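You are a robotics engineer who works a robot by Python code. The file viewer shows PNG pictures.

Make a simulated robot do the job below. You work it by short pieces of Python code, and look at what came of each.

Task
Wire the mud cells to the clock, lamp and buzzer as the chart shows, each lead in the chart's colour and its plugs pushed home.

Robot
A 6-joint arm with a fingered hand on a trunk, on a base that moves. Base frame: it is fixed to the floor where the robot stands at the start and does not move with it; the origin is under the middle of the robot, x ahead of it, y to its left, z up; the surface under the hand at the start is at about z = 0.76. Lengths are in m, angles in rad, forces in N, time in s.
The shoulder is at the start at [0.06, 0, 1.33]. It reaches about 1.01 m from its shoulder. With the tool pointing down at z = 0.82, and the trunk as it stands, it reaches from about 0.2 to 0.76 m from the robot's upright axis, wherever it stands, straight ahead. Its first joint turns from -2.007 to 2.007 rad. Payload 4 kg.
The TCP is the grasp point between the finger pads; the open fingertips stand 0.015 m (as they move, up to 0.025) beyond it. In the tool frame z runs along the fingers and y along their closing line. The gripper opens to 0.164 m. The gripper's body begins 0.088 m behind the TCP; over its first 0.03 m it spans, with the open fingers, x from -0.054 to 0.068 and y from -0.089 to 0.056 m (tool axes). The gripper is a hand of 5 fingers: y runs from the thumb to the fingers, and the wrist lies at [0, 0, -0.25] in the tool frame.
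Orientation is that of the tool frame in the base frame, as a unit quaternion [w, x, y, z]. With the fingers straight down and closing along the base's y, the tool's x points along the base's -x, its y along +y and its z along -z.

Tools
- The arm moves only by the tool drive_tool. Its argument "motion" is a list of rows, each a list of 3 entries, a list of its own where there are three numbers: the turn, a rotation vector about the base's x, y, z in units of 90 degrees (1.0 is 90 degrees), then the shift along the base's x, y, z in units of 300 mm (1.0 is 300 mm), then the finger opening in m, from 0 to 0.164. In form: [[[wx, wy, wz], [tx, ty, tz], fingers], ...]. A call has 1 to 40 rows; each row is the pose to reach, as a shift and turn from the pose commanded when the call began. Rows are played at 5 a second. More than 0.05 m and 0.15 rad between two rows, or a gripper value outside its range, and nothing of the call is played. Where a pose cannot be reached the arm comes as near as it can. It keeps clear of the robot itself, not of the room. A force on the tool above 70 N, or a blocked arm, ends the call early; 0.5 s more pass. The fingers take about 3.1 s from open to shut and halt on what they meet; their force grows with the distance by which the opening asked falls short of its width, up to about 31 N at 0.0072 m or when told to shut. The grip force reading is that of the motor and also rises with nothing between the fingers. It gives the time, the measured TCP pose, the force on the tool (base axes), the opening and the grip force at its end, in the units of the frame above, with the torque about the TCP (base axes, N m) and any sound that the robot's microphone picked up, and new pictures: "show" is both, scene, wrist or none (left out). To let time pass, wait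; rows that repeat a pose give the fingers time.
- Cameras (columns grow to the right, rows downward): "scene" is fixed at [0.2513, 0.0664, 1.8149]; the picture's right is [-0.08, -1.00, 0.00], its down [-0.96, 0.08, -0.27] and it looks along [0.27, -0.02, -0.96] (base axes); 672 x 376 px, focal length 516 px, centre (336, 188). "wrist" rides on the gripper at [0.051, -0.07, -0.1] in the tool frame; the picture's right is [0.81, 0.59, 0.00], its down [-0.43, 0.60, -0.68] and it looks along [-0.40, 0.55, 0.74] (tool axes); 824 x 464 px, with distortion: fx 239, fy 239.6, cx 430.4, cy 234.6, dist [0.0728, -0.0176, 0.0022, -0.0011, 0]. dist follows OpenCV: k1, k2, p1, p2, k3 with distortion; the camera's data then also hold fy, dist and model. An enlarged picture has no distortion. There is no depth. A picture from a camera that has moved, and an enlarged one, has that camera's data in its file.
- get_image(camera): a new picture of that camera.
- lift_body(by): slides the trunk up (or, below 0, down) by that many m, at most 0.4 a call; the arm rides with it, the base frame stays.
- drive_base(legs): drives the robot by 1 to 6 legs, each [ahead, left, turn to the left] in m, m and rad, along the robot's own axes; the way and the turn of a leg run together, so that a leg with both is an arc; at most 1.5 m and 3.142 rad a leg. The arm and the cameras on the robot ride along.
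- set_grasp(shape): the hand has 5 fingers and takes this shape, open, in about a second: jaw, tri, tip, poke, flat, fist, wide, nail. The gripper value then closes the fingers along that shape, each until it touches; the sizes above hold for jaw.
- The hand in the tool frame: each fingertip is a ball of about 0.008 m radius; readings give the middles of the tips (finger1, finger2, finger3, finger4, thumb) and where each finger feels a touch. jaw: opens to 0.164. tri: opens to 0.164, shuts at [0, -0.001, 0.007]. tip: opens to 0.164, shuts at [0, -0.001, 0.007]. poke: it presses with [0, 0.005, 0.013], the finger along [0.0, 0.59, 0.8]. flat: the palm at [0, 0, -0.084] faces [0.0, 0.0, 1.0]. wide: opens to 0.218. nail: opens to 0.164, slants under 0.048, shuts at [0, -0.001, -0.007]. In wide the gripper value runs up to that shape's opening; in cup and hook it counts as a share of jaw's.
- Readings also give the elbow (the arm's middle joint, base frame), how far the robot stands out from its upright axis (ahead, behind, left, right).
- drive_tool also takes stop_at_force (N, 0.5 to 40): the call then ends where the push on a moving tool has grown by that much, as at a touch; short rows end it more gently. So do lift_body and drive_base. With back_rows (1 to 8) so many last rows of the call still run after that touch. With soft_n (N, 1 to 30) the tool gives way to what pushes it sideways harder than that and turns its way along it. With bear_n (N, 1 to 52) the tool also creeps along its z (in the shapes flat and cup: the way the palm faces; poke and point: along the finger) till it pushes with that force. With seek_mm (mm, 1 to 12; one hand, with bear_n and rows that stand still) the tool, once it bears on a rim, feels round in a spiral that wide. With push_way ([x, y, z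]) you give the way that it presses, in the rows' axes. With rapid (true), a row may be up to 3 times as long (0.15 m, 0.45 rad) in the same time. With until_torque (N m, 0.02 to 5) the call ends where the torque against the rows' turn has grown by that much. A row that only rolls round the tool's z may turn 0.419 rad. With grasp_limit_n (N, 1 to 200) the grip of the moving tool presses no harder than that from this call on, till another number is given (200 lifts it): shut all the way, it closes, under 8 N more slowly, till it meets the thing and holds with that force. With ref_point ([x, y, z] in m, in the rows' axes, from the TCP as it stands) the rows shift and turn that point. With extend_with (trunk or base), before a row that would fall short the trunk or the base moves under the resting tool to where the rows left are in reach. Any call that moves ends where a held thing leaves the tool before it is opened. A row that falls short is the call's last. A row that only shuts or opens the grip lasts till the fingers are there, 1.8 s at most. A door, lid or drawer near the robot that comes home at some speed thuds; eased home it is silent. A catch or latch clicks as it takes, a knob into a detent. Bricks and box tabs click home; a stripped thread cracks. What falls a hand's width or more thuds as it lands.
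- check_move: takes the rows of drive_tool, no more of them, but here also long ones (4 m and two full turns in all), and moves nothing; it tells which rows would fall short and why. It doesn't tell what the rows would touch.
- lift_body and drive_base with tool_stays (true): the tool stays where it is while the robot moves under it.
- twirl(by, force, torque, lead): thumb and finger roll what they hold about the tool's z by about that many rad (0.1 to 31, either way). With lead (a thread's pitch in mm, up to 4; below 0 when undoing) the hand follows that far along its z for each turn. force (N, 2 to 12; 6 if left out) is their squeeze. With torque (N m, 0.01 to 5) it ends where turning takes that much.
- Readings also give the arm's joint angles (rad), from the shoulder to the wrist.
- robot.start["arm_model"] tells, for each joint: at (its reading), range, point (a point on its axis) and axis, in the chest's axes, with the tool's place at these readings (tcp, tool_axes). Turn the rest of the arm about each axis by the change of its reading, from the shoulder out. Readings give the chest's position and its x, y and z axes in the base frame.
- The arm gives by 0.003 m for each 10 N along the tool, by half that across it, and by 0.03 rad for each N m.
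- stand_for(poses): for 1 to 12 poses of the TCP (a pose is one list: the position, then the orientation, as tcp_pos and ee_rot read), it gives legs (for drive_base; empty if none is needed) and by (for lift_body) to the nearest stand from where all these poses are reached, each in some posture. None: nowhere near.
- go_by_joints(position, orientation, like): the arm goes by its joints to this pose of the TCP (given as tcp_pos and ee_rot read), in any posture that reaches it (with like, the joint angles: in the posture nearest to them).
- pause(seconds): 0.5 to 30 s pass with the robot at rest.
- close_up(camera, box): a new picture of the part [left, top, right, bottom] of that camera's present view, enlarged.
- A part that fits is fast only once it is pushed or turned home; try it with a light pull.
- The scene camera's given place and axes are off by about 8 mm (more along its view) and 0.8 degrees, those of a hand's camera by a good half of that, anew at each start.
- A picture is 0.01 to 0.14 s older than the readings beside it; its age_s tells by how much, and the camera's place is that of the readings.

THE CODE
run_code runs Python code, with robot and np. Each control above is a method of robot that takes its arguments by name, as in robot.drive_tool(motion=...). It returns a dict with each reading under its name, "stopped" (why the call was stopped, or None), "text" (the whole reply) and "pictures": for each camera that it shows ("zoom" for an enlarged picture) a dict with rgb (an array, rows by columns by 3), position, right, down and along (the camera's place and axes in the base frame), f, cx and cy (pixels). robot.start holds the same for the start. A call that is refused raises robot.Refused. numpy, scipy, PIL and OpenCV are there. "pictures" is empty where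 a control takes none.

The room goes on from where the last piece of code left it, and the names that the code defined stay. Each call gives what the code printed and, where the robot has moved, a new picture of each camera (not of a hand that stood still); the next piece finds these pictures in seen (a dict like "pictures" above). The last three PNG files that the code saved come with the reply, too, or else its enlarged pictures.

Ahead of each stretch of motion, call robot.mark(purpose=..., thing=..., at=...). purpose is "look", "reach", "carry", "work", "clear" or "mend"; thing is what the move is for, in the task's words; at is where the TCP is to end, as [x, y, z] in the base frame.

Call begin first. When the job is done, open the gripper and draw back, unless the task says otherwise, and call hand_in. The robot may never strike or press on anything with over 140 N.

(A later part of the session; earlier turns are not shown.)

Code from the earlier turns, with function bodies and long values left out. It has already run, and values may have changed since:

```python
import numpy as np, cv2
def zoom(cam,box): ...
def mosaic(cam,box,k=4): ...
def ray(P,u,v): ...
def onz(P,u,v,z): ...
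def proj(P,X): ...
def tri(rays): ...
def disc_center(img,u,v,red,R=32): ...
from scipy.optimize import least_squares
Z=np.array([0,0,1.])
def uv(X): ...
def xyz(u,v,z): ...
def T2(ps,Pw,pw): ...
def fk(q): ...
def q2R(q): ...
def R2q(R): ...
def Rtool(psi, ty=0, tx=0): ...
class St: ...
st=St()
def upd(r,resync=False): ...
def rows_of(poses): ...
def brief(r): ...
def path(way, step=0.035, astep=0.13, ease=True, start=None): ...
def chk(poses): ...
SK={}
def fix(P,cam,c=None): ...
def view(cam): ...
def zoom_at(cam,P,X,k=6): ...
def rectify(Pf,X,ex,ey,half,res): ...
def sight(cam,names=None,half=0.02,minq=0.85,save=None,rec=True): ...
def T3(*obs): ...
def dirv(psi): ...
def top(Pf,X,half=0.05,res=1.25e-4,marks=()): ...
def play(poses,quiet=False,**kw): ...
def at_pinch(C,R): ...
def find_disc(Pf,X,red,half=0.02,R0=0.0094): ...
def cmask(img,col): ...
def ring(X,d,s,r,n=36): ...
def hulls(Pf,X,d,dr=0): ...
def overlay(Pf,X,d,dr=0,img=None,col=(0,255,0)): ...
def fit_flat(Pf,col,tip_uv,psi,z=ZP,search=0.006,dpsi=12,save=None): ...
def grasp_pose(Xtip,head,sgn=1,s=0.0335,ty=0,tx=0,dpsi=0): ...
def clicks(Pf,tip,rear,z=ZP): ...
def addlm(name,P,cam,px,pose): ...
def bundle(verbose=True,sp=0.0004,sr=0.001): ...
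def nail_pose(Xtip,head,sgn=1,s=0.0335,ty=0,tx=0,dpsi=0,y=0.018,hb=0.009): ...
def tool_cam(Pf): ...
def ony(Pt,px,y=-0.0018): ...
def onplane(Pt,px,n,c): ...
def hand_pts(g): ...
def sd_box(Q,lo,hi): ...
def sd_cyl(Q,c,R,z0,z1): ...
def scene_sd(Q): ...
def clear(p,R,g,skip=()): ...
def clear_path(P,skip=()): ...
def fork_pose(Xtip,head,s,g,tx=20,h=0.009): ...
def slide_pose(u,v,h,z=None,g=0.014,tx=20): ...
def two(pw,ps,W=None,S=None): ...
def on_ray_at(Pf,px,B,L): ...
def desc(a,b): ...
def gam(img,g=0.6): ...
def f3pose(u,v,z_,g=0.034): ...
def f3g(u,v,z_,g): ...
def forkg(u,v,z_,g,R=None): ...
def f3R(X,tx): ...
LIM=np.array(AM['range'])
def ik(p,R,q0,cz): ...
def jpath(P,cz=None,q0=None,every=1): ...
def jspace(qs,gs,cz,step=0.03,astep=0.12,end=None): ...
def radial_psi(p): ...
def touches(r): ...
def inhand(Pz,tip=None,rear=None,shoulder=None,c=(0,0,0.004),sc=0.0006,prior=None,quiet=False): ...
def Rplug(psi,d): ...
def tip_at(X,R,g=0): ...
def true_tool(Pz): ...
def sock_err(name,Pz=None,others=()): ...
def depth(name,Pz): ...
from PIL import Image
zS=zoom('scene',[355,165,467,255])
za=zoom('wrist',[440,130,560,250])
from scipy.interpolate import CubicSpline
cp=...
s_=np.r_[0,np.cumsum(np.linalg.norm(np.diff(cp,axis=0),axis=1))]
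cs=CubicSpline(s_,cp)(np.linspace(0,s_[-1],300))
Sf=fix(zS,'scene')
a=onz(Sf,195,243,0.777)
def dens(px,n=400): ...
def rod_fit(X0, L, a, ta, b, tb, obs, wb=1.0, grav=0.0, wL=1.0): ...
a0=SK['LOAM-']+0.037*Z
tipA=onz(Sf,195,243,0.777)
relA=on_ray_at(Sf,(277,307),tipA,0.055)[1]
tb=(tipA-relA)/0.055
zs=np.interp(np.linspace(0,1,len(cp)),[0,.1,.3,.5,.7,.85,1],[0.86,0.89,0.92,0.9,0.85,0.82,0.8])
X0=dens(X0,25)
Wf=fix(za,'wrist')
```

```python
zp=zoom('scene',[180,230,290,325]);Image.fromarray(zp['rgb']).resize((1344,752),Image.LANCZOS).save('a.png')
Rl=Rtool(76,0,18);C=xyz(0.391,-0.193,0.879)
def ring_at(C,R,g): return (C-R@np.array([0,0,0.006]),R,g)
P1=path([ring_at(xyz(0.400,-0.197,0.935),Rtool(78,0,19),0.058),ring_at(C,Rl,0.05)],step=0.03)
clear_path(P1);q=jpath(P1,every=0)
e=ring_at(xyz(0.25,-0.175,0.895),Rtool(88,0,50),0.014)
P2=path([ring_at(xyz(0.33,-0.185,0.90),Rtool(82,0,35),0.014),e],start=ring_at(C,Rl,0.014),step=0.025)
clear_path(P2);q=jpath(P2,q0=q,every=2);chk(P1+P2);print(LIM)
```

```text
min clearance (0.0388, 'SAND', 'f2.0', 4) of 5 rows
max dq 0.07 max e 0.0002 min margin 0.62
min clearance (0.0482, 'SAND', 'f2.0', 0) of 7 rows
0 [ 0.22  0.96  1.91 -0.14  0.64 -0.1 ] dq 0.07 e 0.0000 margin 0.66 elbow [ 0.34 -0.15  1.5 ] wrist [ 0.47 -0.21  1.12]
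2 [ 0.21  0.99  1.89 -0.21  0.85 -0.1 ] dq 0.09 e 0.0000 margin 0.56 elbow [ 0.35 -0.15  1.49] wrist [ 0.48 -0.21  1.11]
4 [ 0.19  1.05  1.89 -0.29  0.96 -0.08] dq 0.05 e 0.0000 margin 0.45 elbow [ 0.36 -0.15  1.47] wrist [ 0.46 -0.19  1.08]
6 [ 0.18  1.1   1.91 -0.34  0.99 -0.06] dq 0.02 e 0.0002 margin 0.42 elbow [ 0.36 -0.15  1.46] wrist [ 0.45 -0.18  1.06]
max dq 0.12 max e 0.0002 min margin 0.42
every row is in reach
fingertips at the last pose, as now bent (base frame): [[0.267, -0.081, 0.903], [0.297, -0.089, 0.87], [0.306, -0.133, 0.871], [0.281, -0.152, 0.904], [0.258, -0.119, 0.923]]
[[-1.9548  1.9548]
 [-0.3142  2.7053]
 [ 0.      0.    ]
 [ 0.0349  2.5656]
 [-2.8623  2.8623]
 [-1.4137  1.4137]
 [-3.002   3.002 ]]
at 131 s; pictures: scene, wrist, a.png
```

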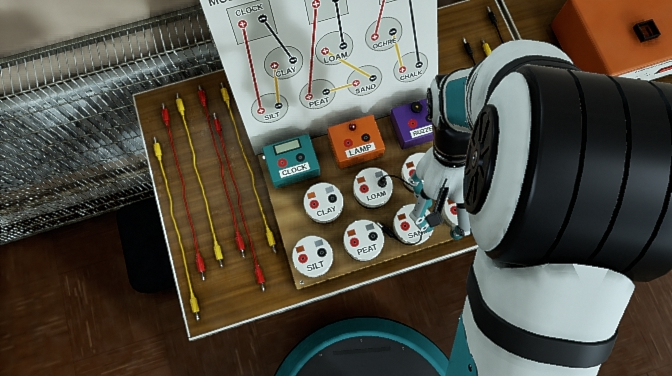

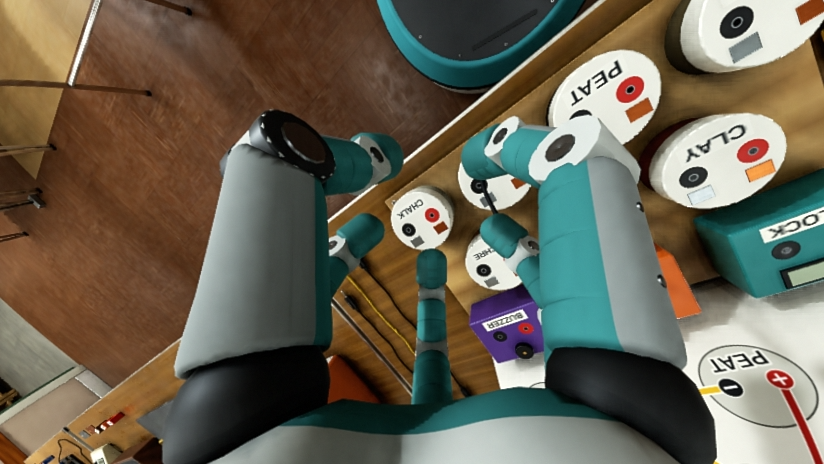

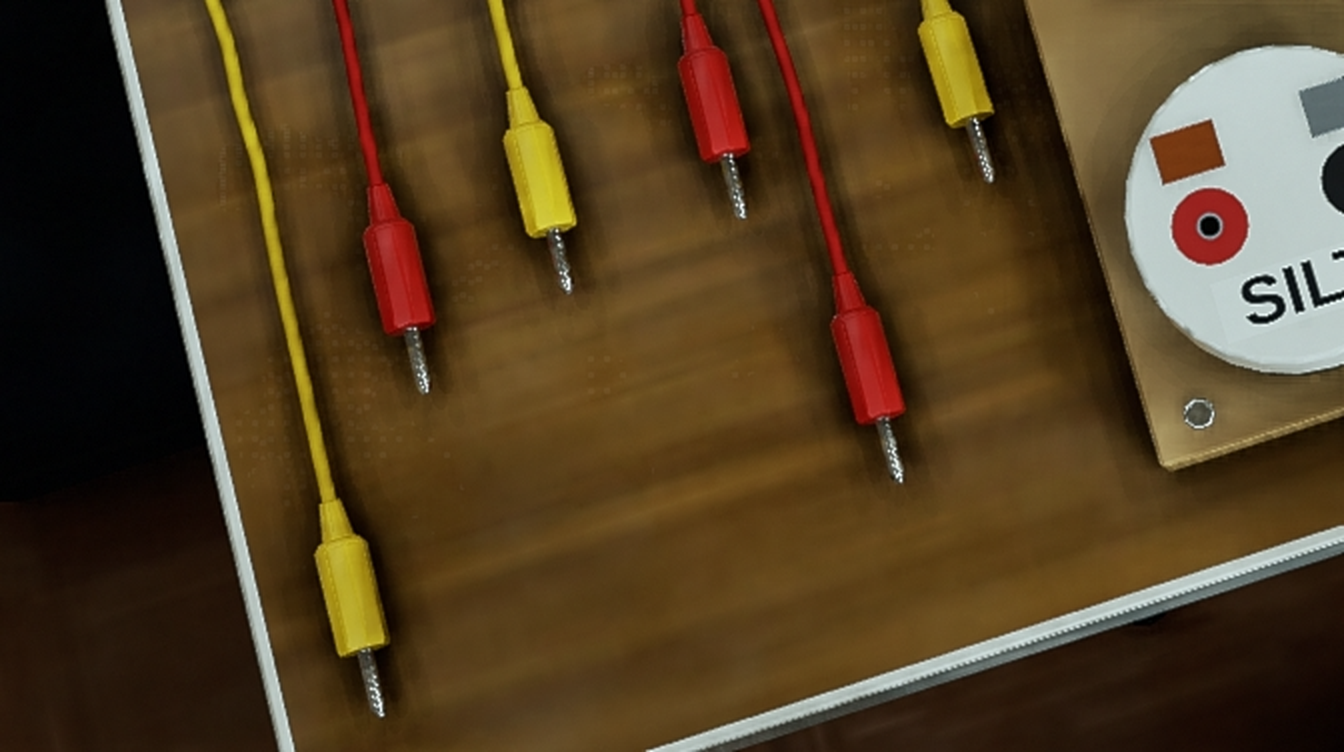

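```python
robot.mark(purpose='reach',thing='black lead LOAM- to LAMP-, loose end',at=[float(x) for x in P1[-1][0]])
r=play(P1)
W=view('wrist');S=view('scene')
def show(P,name,k=1.5):
    im=Image.fromarray(P['rgb'] if isinstance(P,dict) else P);im.resize((int(im.width*k),int(im.height*k)),Image.LANCZOS).save(name)
show(W,'w.png');zS2=zoom('scene',[355,165,467,255]);show(zS2,'a.png',2)
```

```text
t 132.3 uvz [ 0.3911 -0.1946  0.8854] err mm [-1.4 -1.5  0.7] deg [-0.6   0.16 -0.17] F [-0.2, 0.1, -0.5] T [0.01, 0.0, 0.01] gap 0.0512 grip 0.3 stopped None
  q [0.225, 0.949, 0.0, 1.929, -0.131, 0.576, -0.08] chest [0.0021, 0.0005, 1.33]
   fingertips: [[0.0309, -0.01, 0.0058], [0.0188, 0.0269, 0.0055], [-0.0192, 0.0262, 0.0058], [-0.0313, -0.0105, 0.0059], [-0.0002, -0.0329, 0.0063]]
   joints allow a turn about the tool's z of: [2.967, -2.793]
at 132 s; pictures: scene, wrist, w.png, a.png
```

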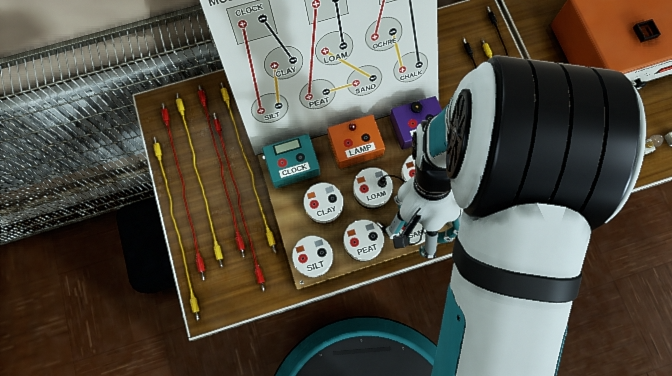

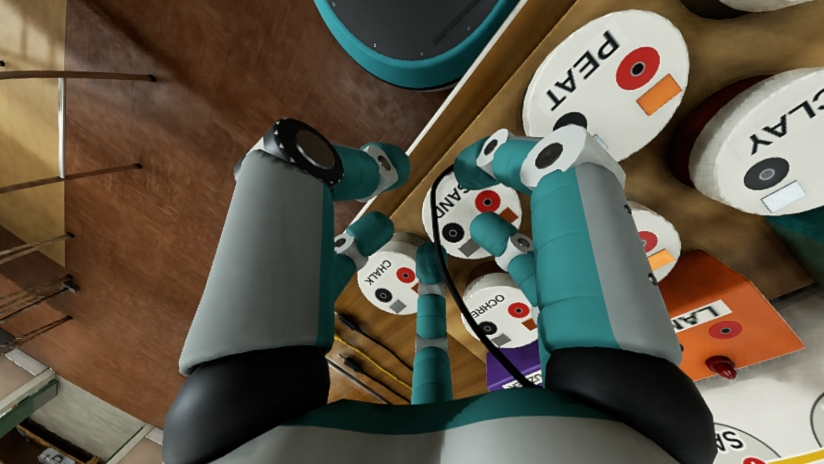

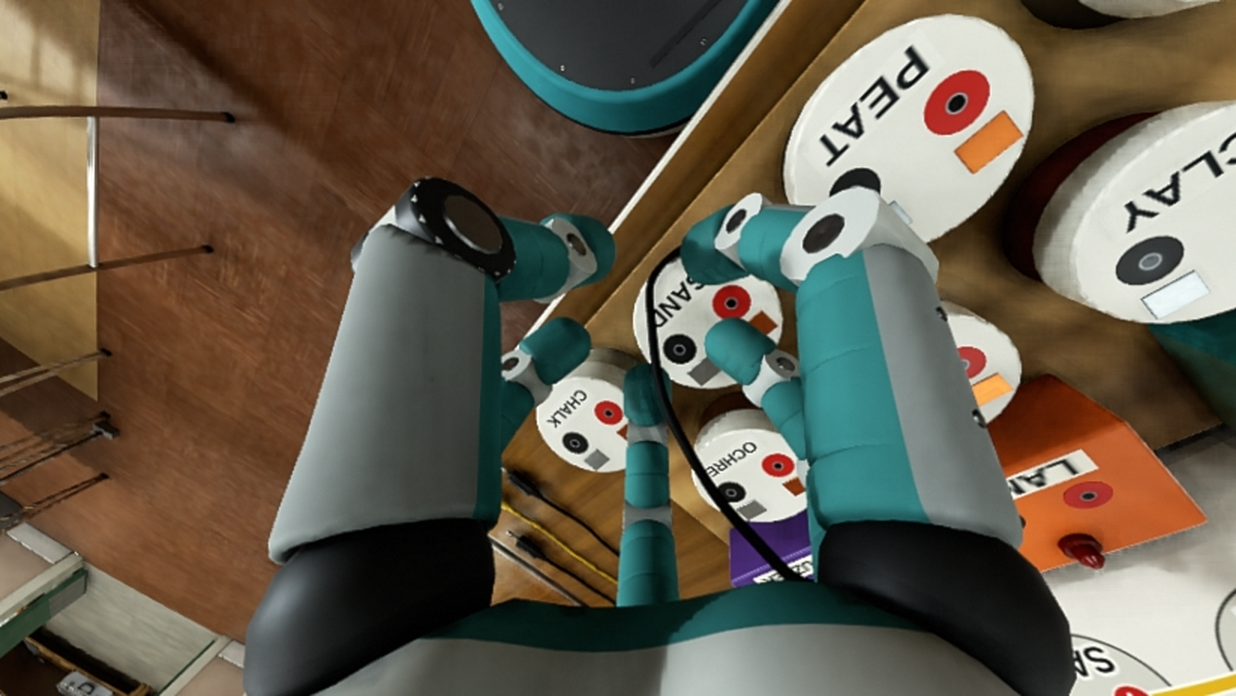

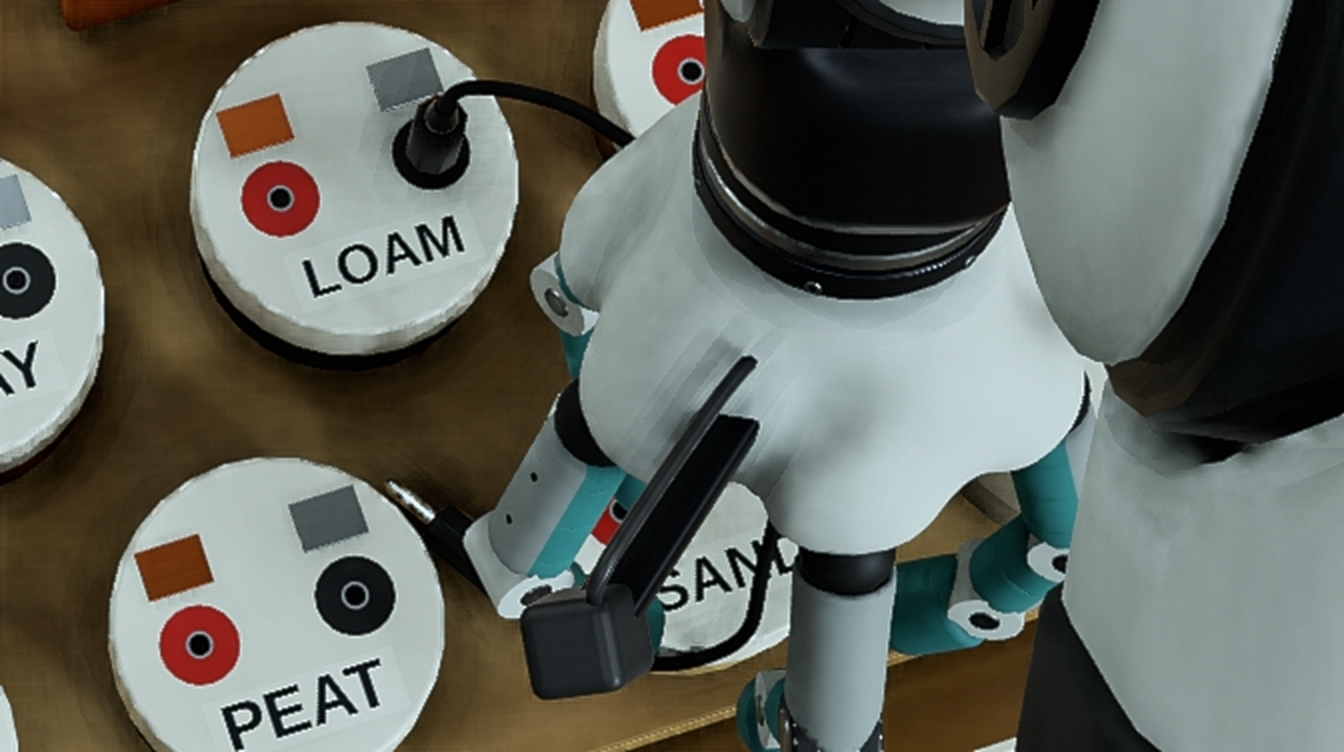

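```python
e=ring_at(xyz(0.258,-0.175,0.895),Rtool(88,0,50),0.014)
robot.mark(purpose='reach',thing='black lead LOAM- to LAMP-, loose plug',at=[float(x) for x in e[0]])
P=[ring_at(C,Rl,0.03),ring_at(C,Rl,0.014),ring_at(C,Rl,0.014),ring_at(C,Rl,0.014)]+path([ring_at(xyz(0.34,-0.187,0.905),Rtool(82,0,34),0.014),e],start=ring_at(C,Rl,0.014),step=0.02)
r=play(P,grasp_limit_n=8)
zw=zoom('wrist',[340,130,540,330]);show(zw,'w.png',1.5);zs=zoom('scene',[370,220,500,330]);show(zs,'a.png',2)
```

```text
t 136.4 uvz [ 0.2613 -0.1753  0.8992] err mm [-1.3 -0.4  0.3] deg [-0.12  0.28  0.38] F [0.8, -0.2, -0.4] T [0.0, -0.02, 0.04] gap 0.0143 grip 0.1 stopped None
  q [0.176, 1.1, 0.0, 1.901, -0.339, 1.007, -0.059] chest [0.002, 0.0006, 1.33]
   fingertips: [[0.0136, -0.0059, 0.0059], [0.009, 0.0118, 0.0073], [-0.0084, 0.0123, 0.0054], [-0.0141, -0.0051, 0.0057], [0.0007, -0.0152, 0.0067]]
   joints allow a turn about the tool's z of: [2.967, -2.967]
at 137 s; pictures: scene, wrist, w.png, a.png
```

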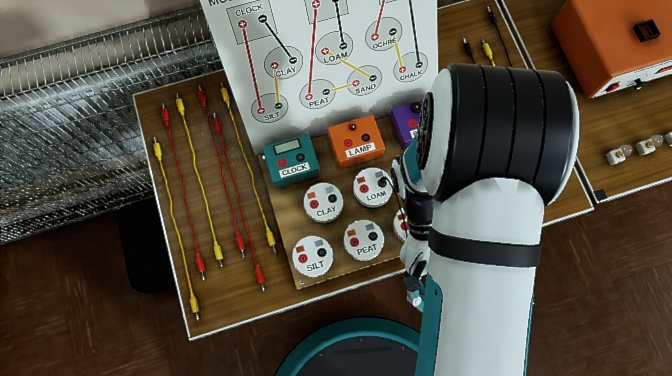

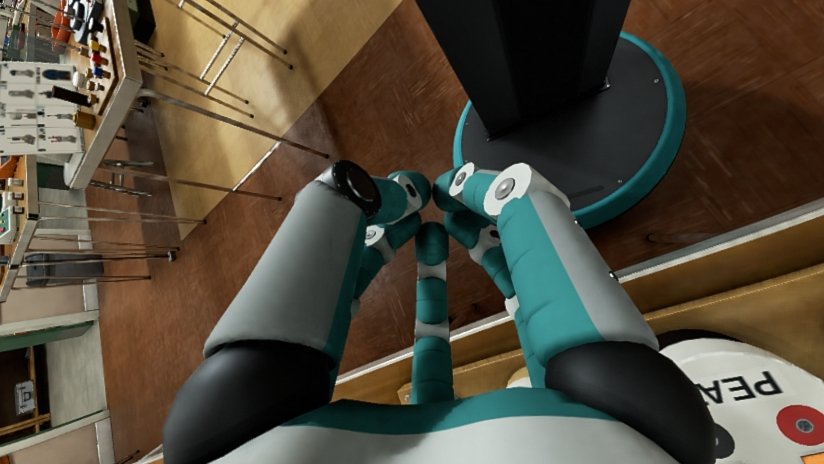

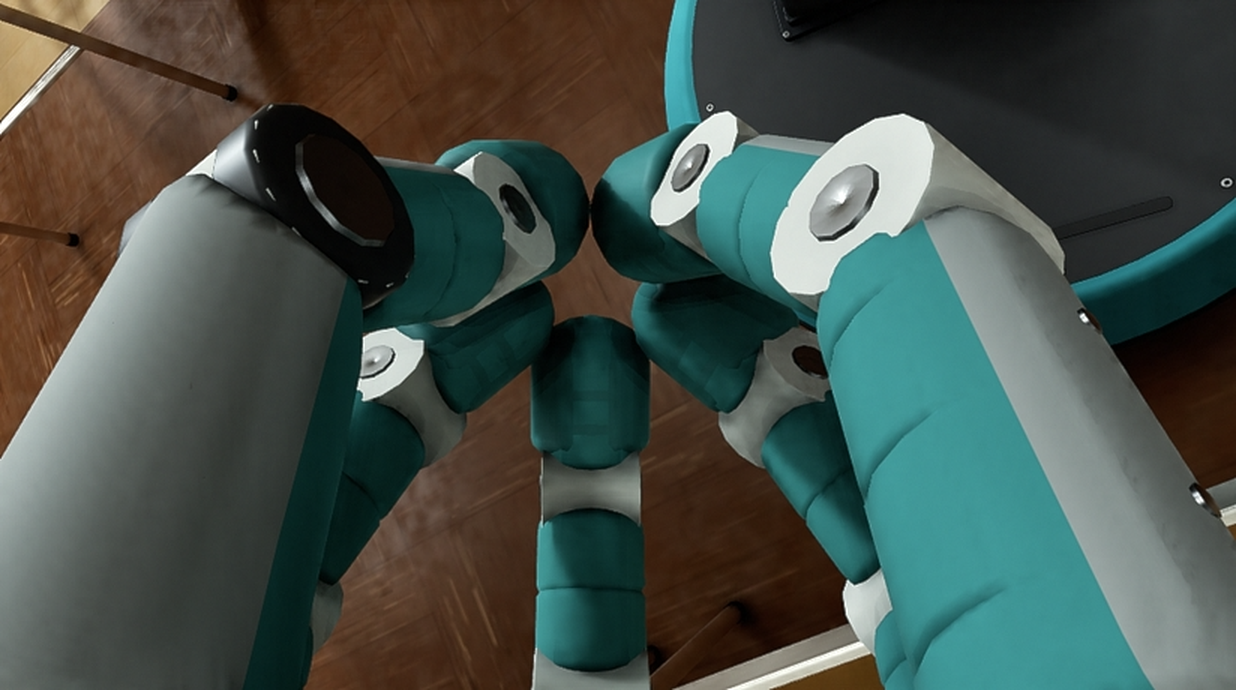

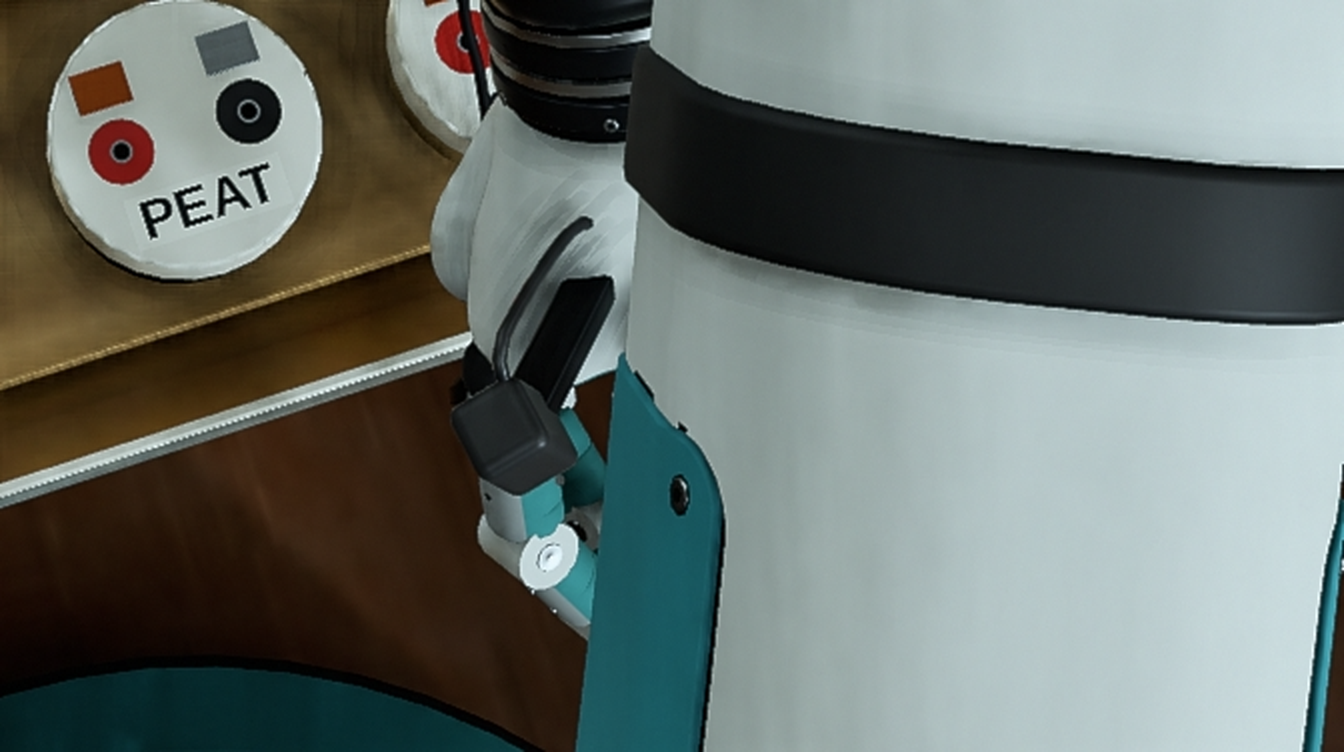

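```python
zs=zoom('scene',[350,160,470,280]);show(zs,'a.png',2)
zw=zoom('wrist',[300,280,824,464]);show(zw,'w.png',1.6)
for l in st.log[-1:]: print(l['text'])
```

```text
clock: 136.4
tcp_pos: [0.2939, -0.1123, 0.8992]
ee_rot: [-0.269, 0.574, 0.7, -0.329]
force: [0.8, -0.2, -0.4]
torque: [0.0, -0.02, 0.04]
finger_gap: 0.0143
finger_force: 0.1
shape: jaw
fingertips: [[0.0136, -0.0059, 0.0059], [0.009, 0.0118, 0.0073], [-0.0084, 0.0123, 0.0054], [-0.0141, -0.0051, 0.0057], [0.0007, -0.0152, 0.0067]]
joint angles: [0.176, 1.1, 0.0, 1.901, -0.339, 1.007, -0.059]
elbow: [0.3858, -0.0592, 1.4551]
joints allow a turn about the tool's z of: [2.967, -2.967]
trunk travel left (down, up): [-0.858, 0.132]
robot x, y, heading: [0.0017, 0.0022, 0.003]
stands out: [0.543, 0.308, 0.308, 0.308]
chest position: [0.002, 0.0006, 1.33]
chest axes: [[1.0, 0.0, -0.0016], [0.0, 1.0, -0.0005], [0.0016, 0.0005, 1.0]]
at 138 s; pictures: a.png, w.png
```

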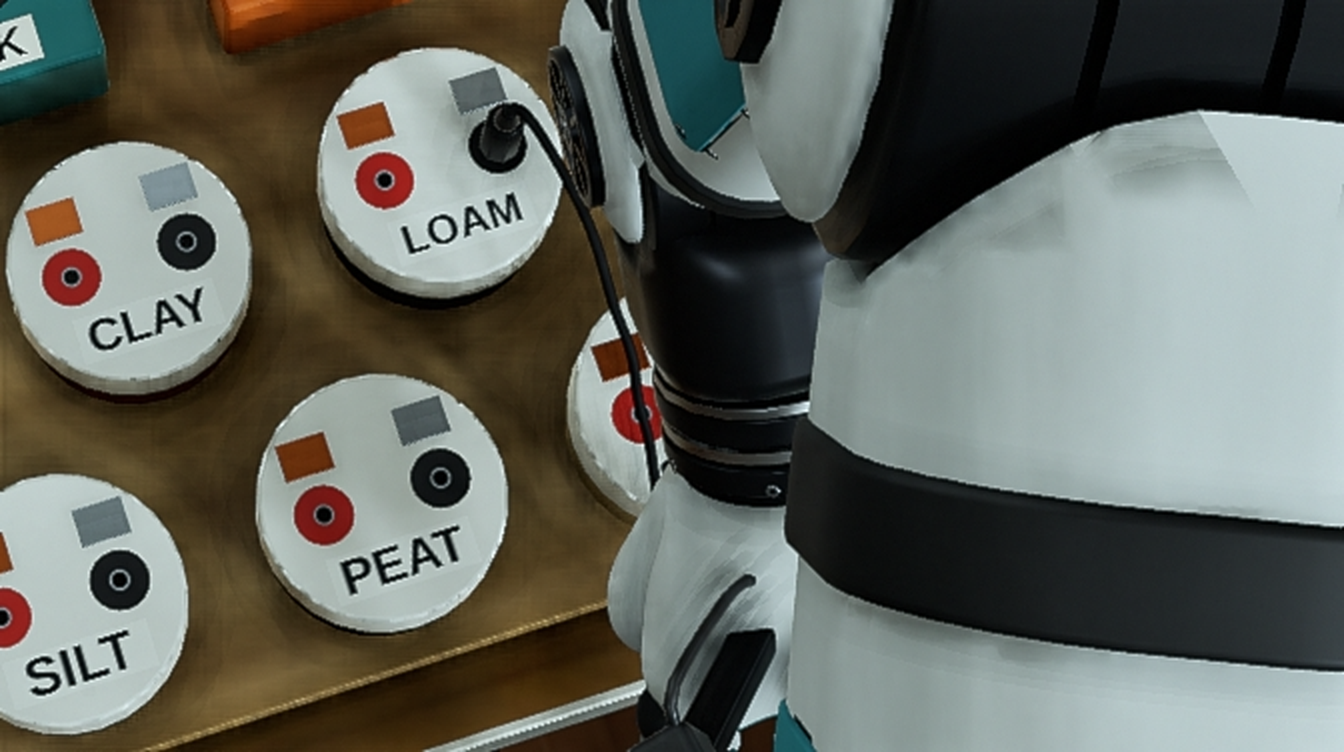

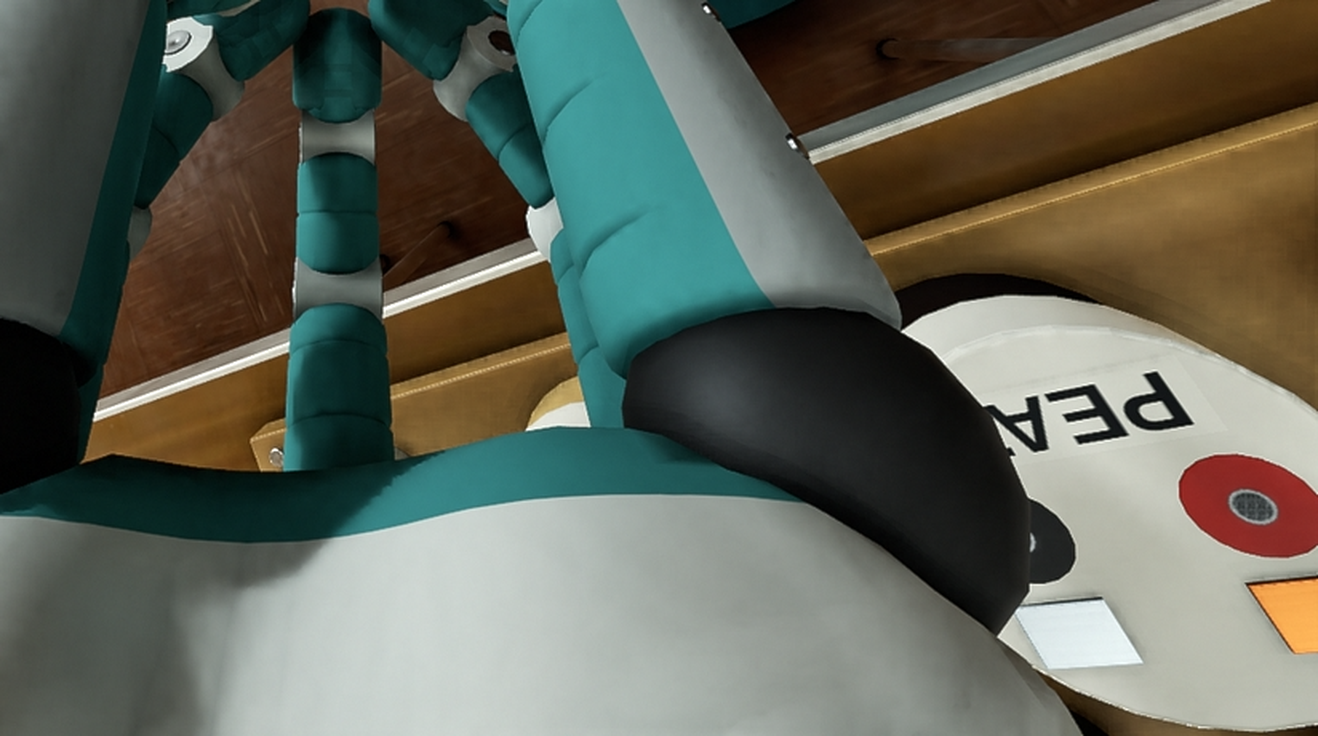

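```python
C1=xyz(0.265,-0.20,0.85);ps=radial_psi(C1);print(ps)
e=ring_at(C1,Rtool(80,0,5),0.07)
P=path([e],step=0.03);clear_path(P);q=jpath(P,every=2)
for lean in (35,45,55):
    Cg=xyz(0.33,-0.18,0.70);x=ring_at(Cg,Rtool(radial_psi(Cg),0,-lean),0.04);q2,er,pts=ik(x[0],x[1],np.array([0.2,1.0,0,2.2,0,-0.6,0]),1.33);print(lean,q2.round(2),er,clear(*x))
```

```text
48.08877878101856
min clearance (0.0699, 'SAND', 'f2.0', 7) of 8 rows
0 [ 0.19  1.08  1.93 -0.33  0.94 -0.06] dq 0.06 e 0.0000 margin 0.47 elbow [ 0.36 -0.15  1.46] wrist [ 0.44 -0.18  1.07]
2 [ 0.25  0.99  2.07 -0.37  0.67 -0.03] dq 0.14 e 0.0000 margin 0.50 elbow [ 0.34 -0.16  1.49] wrist [ 0.4  -0.19  1.09]
4 [ 0.33  0.94  2.2  -0.46  0.38  0.03] dq 0.15 e 0.0000 margin 0.37 elbow [ 0.32 -0.18  1.51] wrist [ 0.35 -0.2   1.1 ]
6 [ 0.44  0.92  2.31 -1.1   0.08  0.61] dq 0.53 e 0.0001 margin 0.26 elbow [ 0.3  -0.2   1.51] wrist [ 0.3  -0.2   1.11]
7 [ 0.47  0.93  2.33 -2.31  0.06  1.8 ] dq 1.21 e 0.0000 margin 0.23 elbow [ 0.29 -0.21  1.51] wrist [ 0.29 -0.2   1.11]
max dq 1.21 max e 0.0001 min margin 0.23
35 [ 0.32  1.62  0.    2.07 -0.   -1.16 -0.  ] 4.634190773402791e-06 (-0.0201, 'table', 'f2.1')
45 [ 0.32  1.74  0.    2.02 -0.   -1.41 -0.  ] 7.33135038398952e-07 (-0.0143, 'table', 'f2.1')
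55 [ 0.32  1.87  0.    1.93 -0.   -1.62 -0.  ] 4.2135744201565645e-07 (-0.01, 'table', 'f2.0')
at 138 s; pictures: none, as the robot has not moved
```

```python
C1=xyz(0.275,-0.20,0.84);e=ring_at(C1,Rtool(52,0,8),0.07)
P=path([e],step=0.03);clear_path(P);q=jpath(P,every=3)
robot.mark(purpose='mend',thing='black lead, loose plug at the front edge',at=[float(x) for x in e[0]])
r=play(P)
W=view('wrist');show(W,'w.png');zs=zoom('scene',[350,190,480,310]);show(zs,'a.png',2)
```

```text
min clearance (0.0493, 'SAND', 'f2.1', 8) of 9 rows
0 [ 0.19  1.09  1.91 -0.32  0.96 -0.04] dq 0.05 e 0.0000 margin 0.45 elbow [ 0.36 -0.15  1.46] wrist [ 0.45 -0.19  1.06]
3 [ 0.31  1.    2.05 -0.28  0.64  0.06] dq 0.11 e 0.0000 margin 0.52 elbow [ 0.33 -0.18  1.49] wrist [ 0.4  -0.21  1.09]
6 [ 0.42  0.96  2.19 -0.23  0.27  0.14] dq 0.13 e 0.0000 margin 0.38 elbow [ 0.31 -0.2   1.5 ] wrist [ 0.34 -0.22  1.1 ]
8 [ 0.48  0.96  2.25 -0.09  0.07  0.05] dq 0.09 e 0.0001 margin 0.31 elbow [ 0.3  -0.22  1.5 ] wrist [ 0.3  -0.22  1.09]
max dq 0.14 max e 0.0001 min margin 0.31
t 140.6 uvz [ 0.2754 -0.202   0.8467] err mm [ 0.1 -1.5  0.8] deg [-0.37  0.4  -0.15] F [-0.3, 0.1, 0.2] T [0.02, 0.04, -0.02] gap 0.0638 grip 0.0 stopped None
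  q [0.48, 0.956, 0.0, 2.255, -0.185, 0.072, 0.147] chest [0.0005, -0.0002, 1.3303]
   fingertips: [[0.0382, -0.0114, 0.0049], [0.0237, 0.0314, 0.0069], [-0.024, 0.0319, 0.0071], [-0.0377, -0.0124, 0.0067], [-0.0001, -0.0402, 0.0069]]
   joints allow a turn about the tool's z of: [2.967, -3.316]
at 141 s; pictures: scene, wrist, w.png, a.png
```

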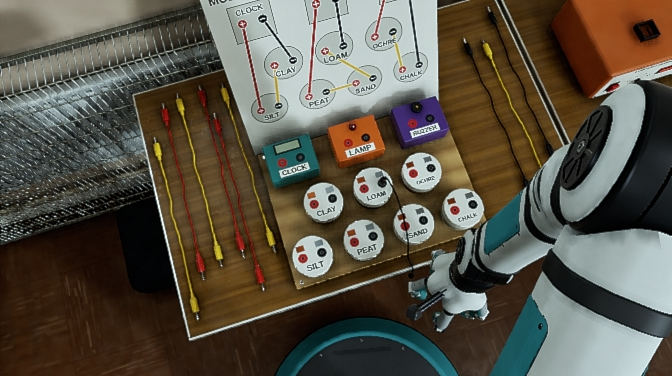

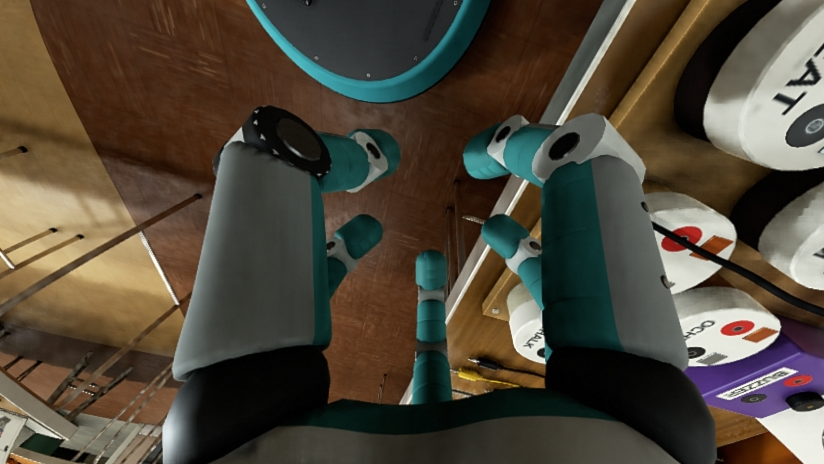

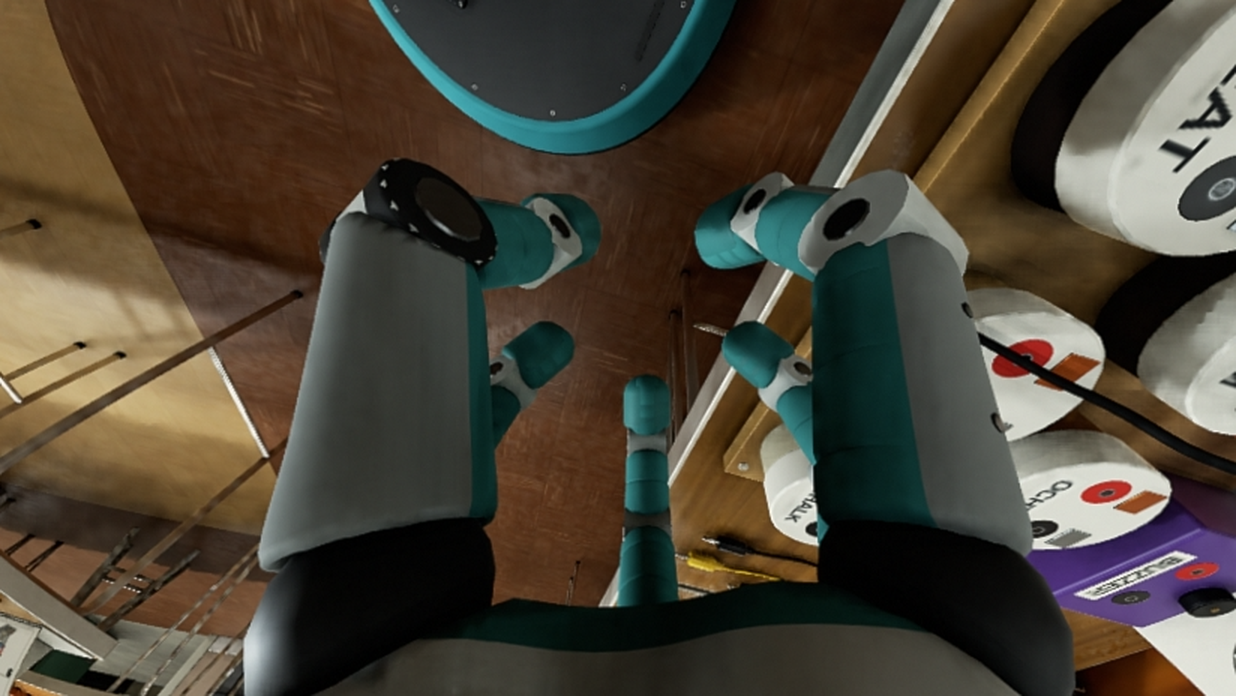

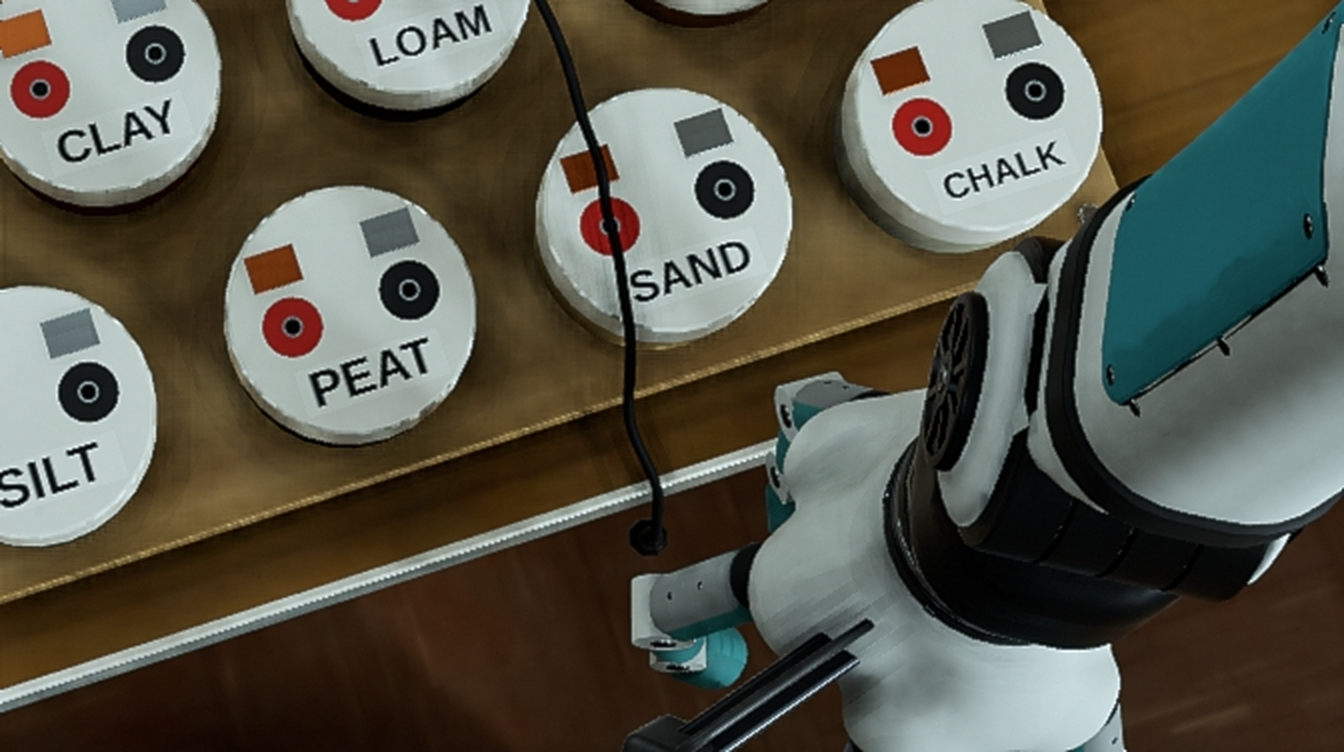

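```python
zw=zoom('wrist',[440,190,530,250]);show(zw,'w.png',1.5);zs2=zoom('scene',[390,235,440,295]);show(zs2,'a.png',2)
X,e=T3((W,'wrist',(463,217.5)),(zs,'scene',(323,268)));print(uv(X),e)
```

```text
[ 0.3012 -0.1543  0.8964] [0.0248 0.0248]
at 141 s; pictures: w.png, a.png
```

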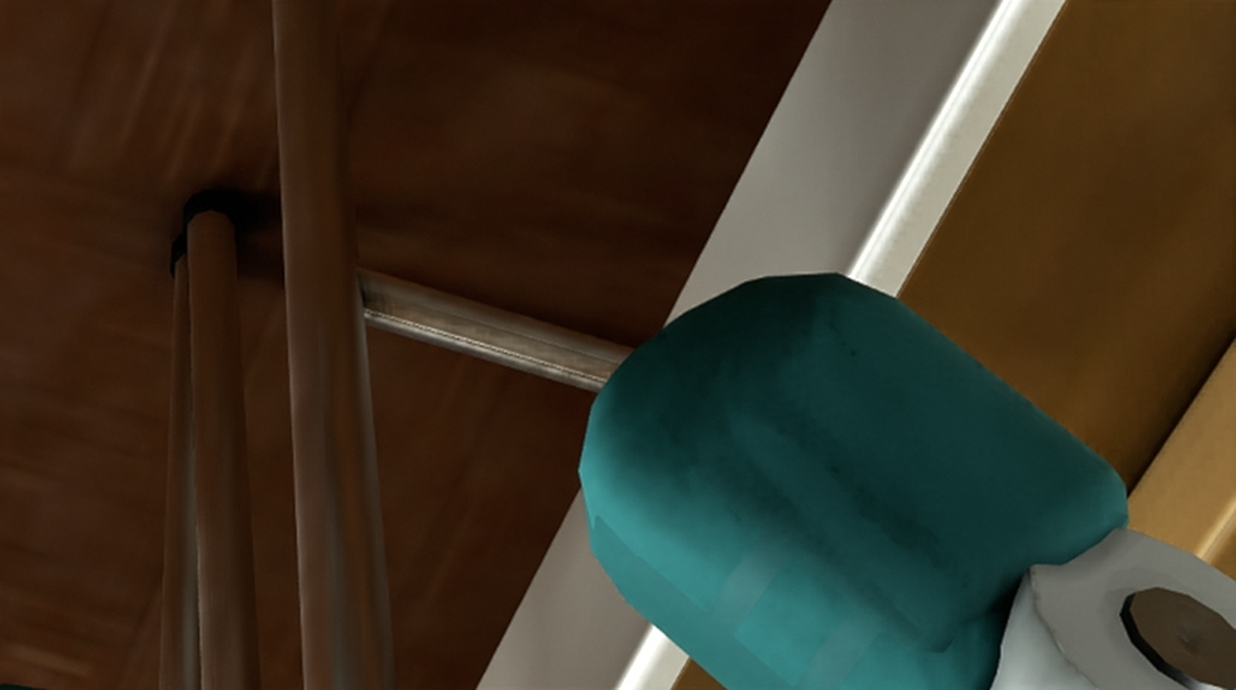

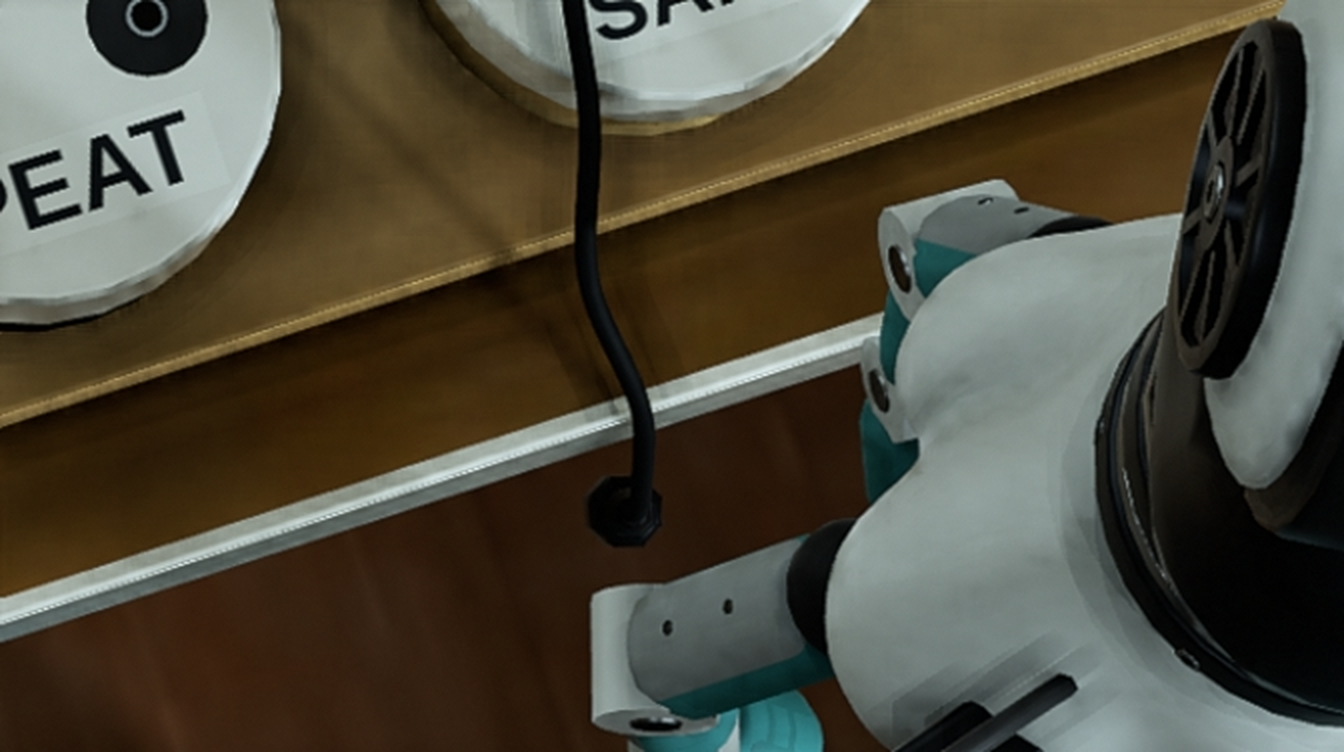

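```python
zA=zoom('scene',[360,165,460,285]);show(zA,'a.png',2)
zB=zoom('wrist',[620,190,824,340]);show(zB,'w.png',1.5)
Sf2=fix(zs2,'scene')
for z in (0.68,0.70,0.72,0.74,0.76): 
    X=onz(Sf2,314,256,z);print(uv(X).round(4),'width',(37*(X-Sf2['position'])@Sf2['along']/Sf2['f']).round(4))
```

```text
[ 0.3364 -0.1822  0.68  ] width 0.0128
[ 0.3352 -0.1788  0.7   ] width 0.0126
[ 0.334  -0.1754  0.72  ] width 0.0124
[ 0.3327 -0.172   0.74  ] width 0.0121
[ 0.3315 -0.1686  0.76  ] width 0.0119
at 141 s; pictures: a.png, w.png
```

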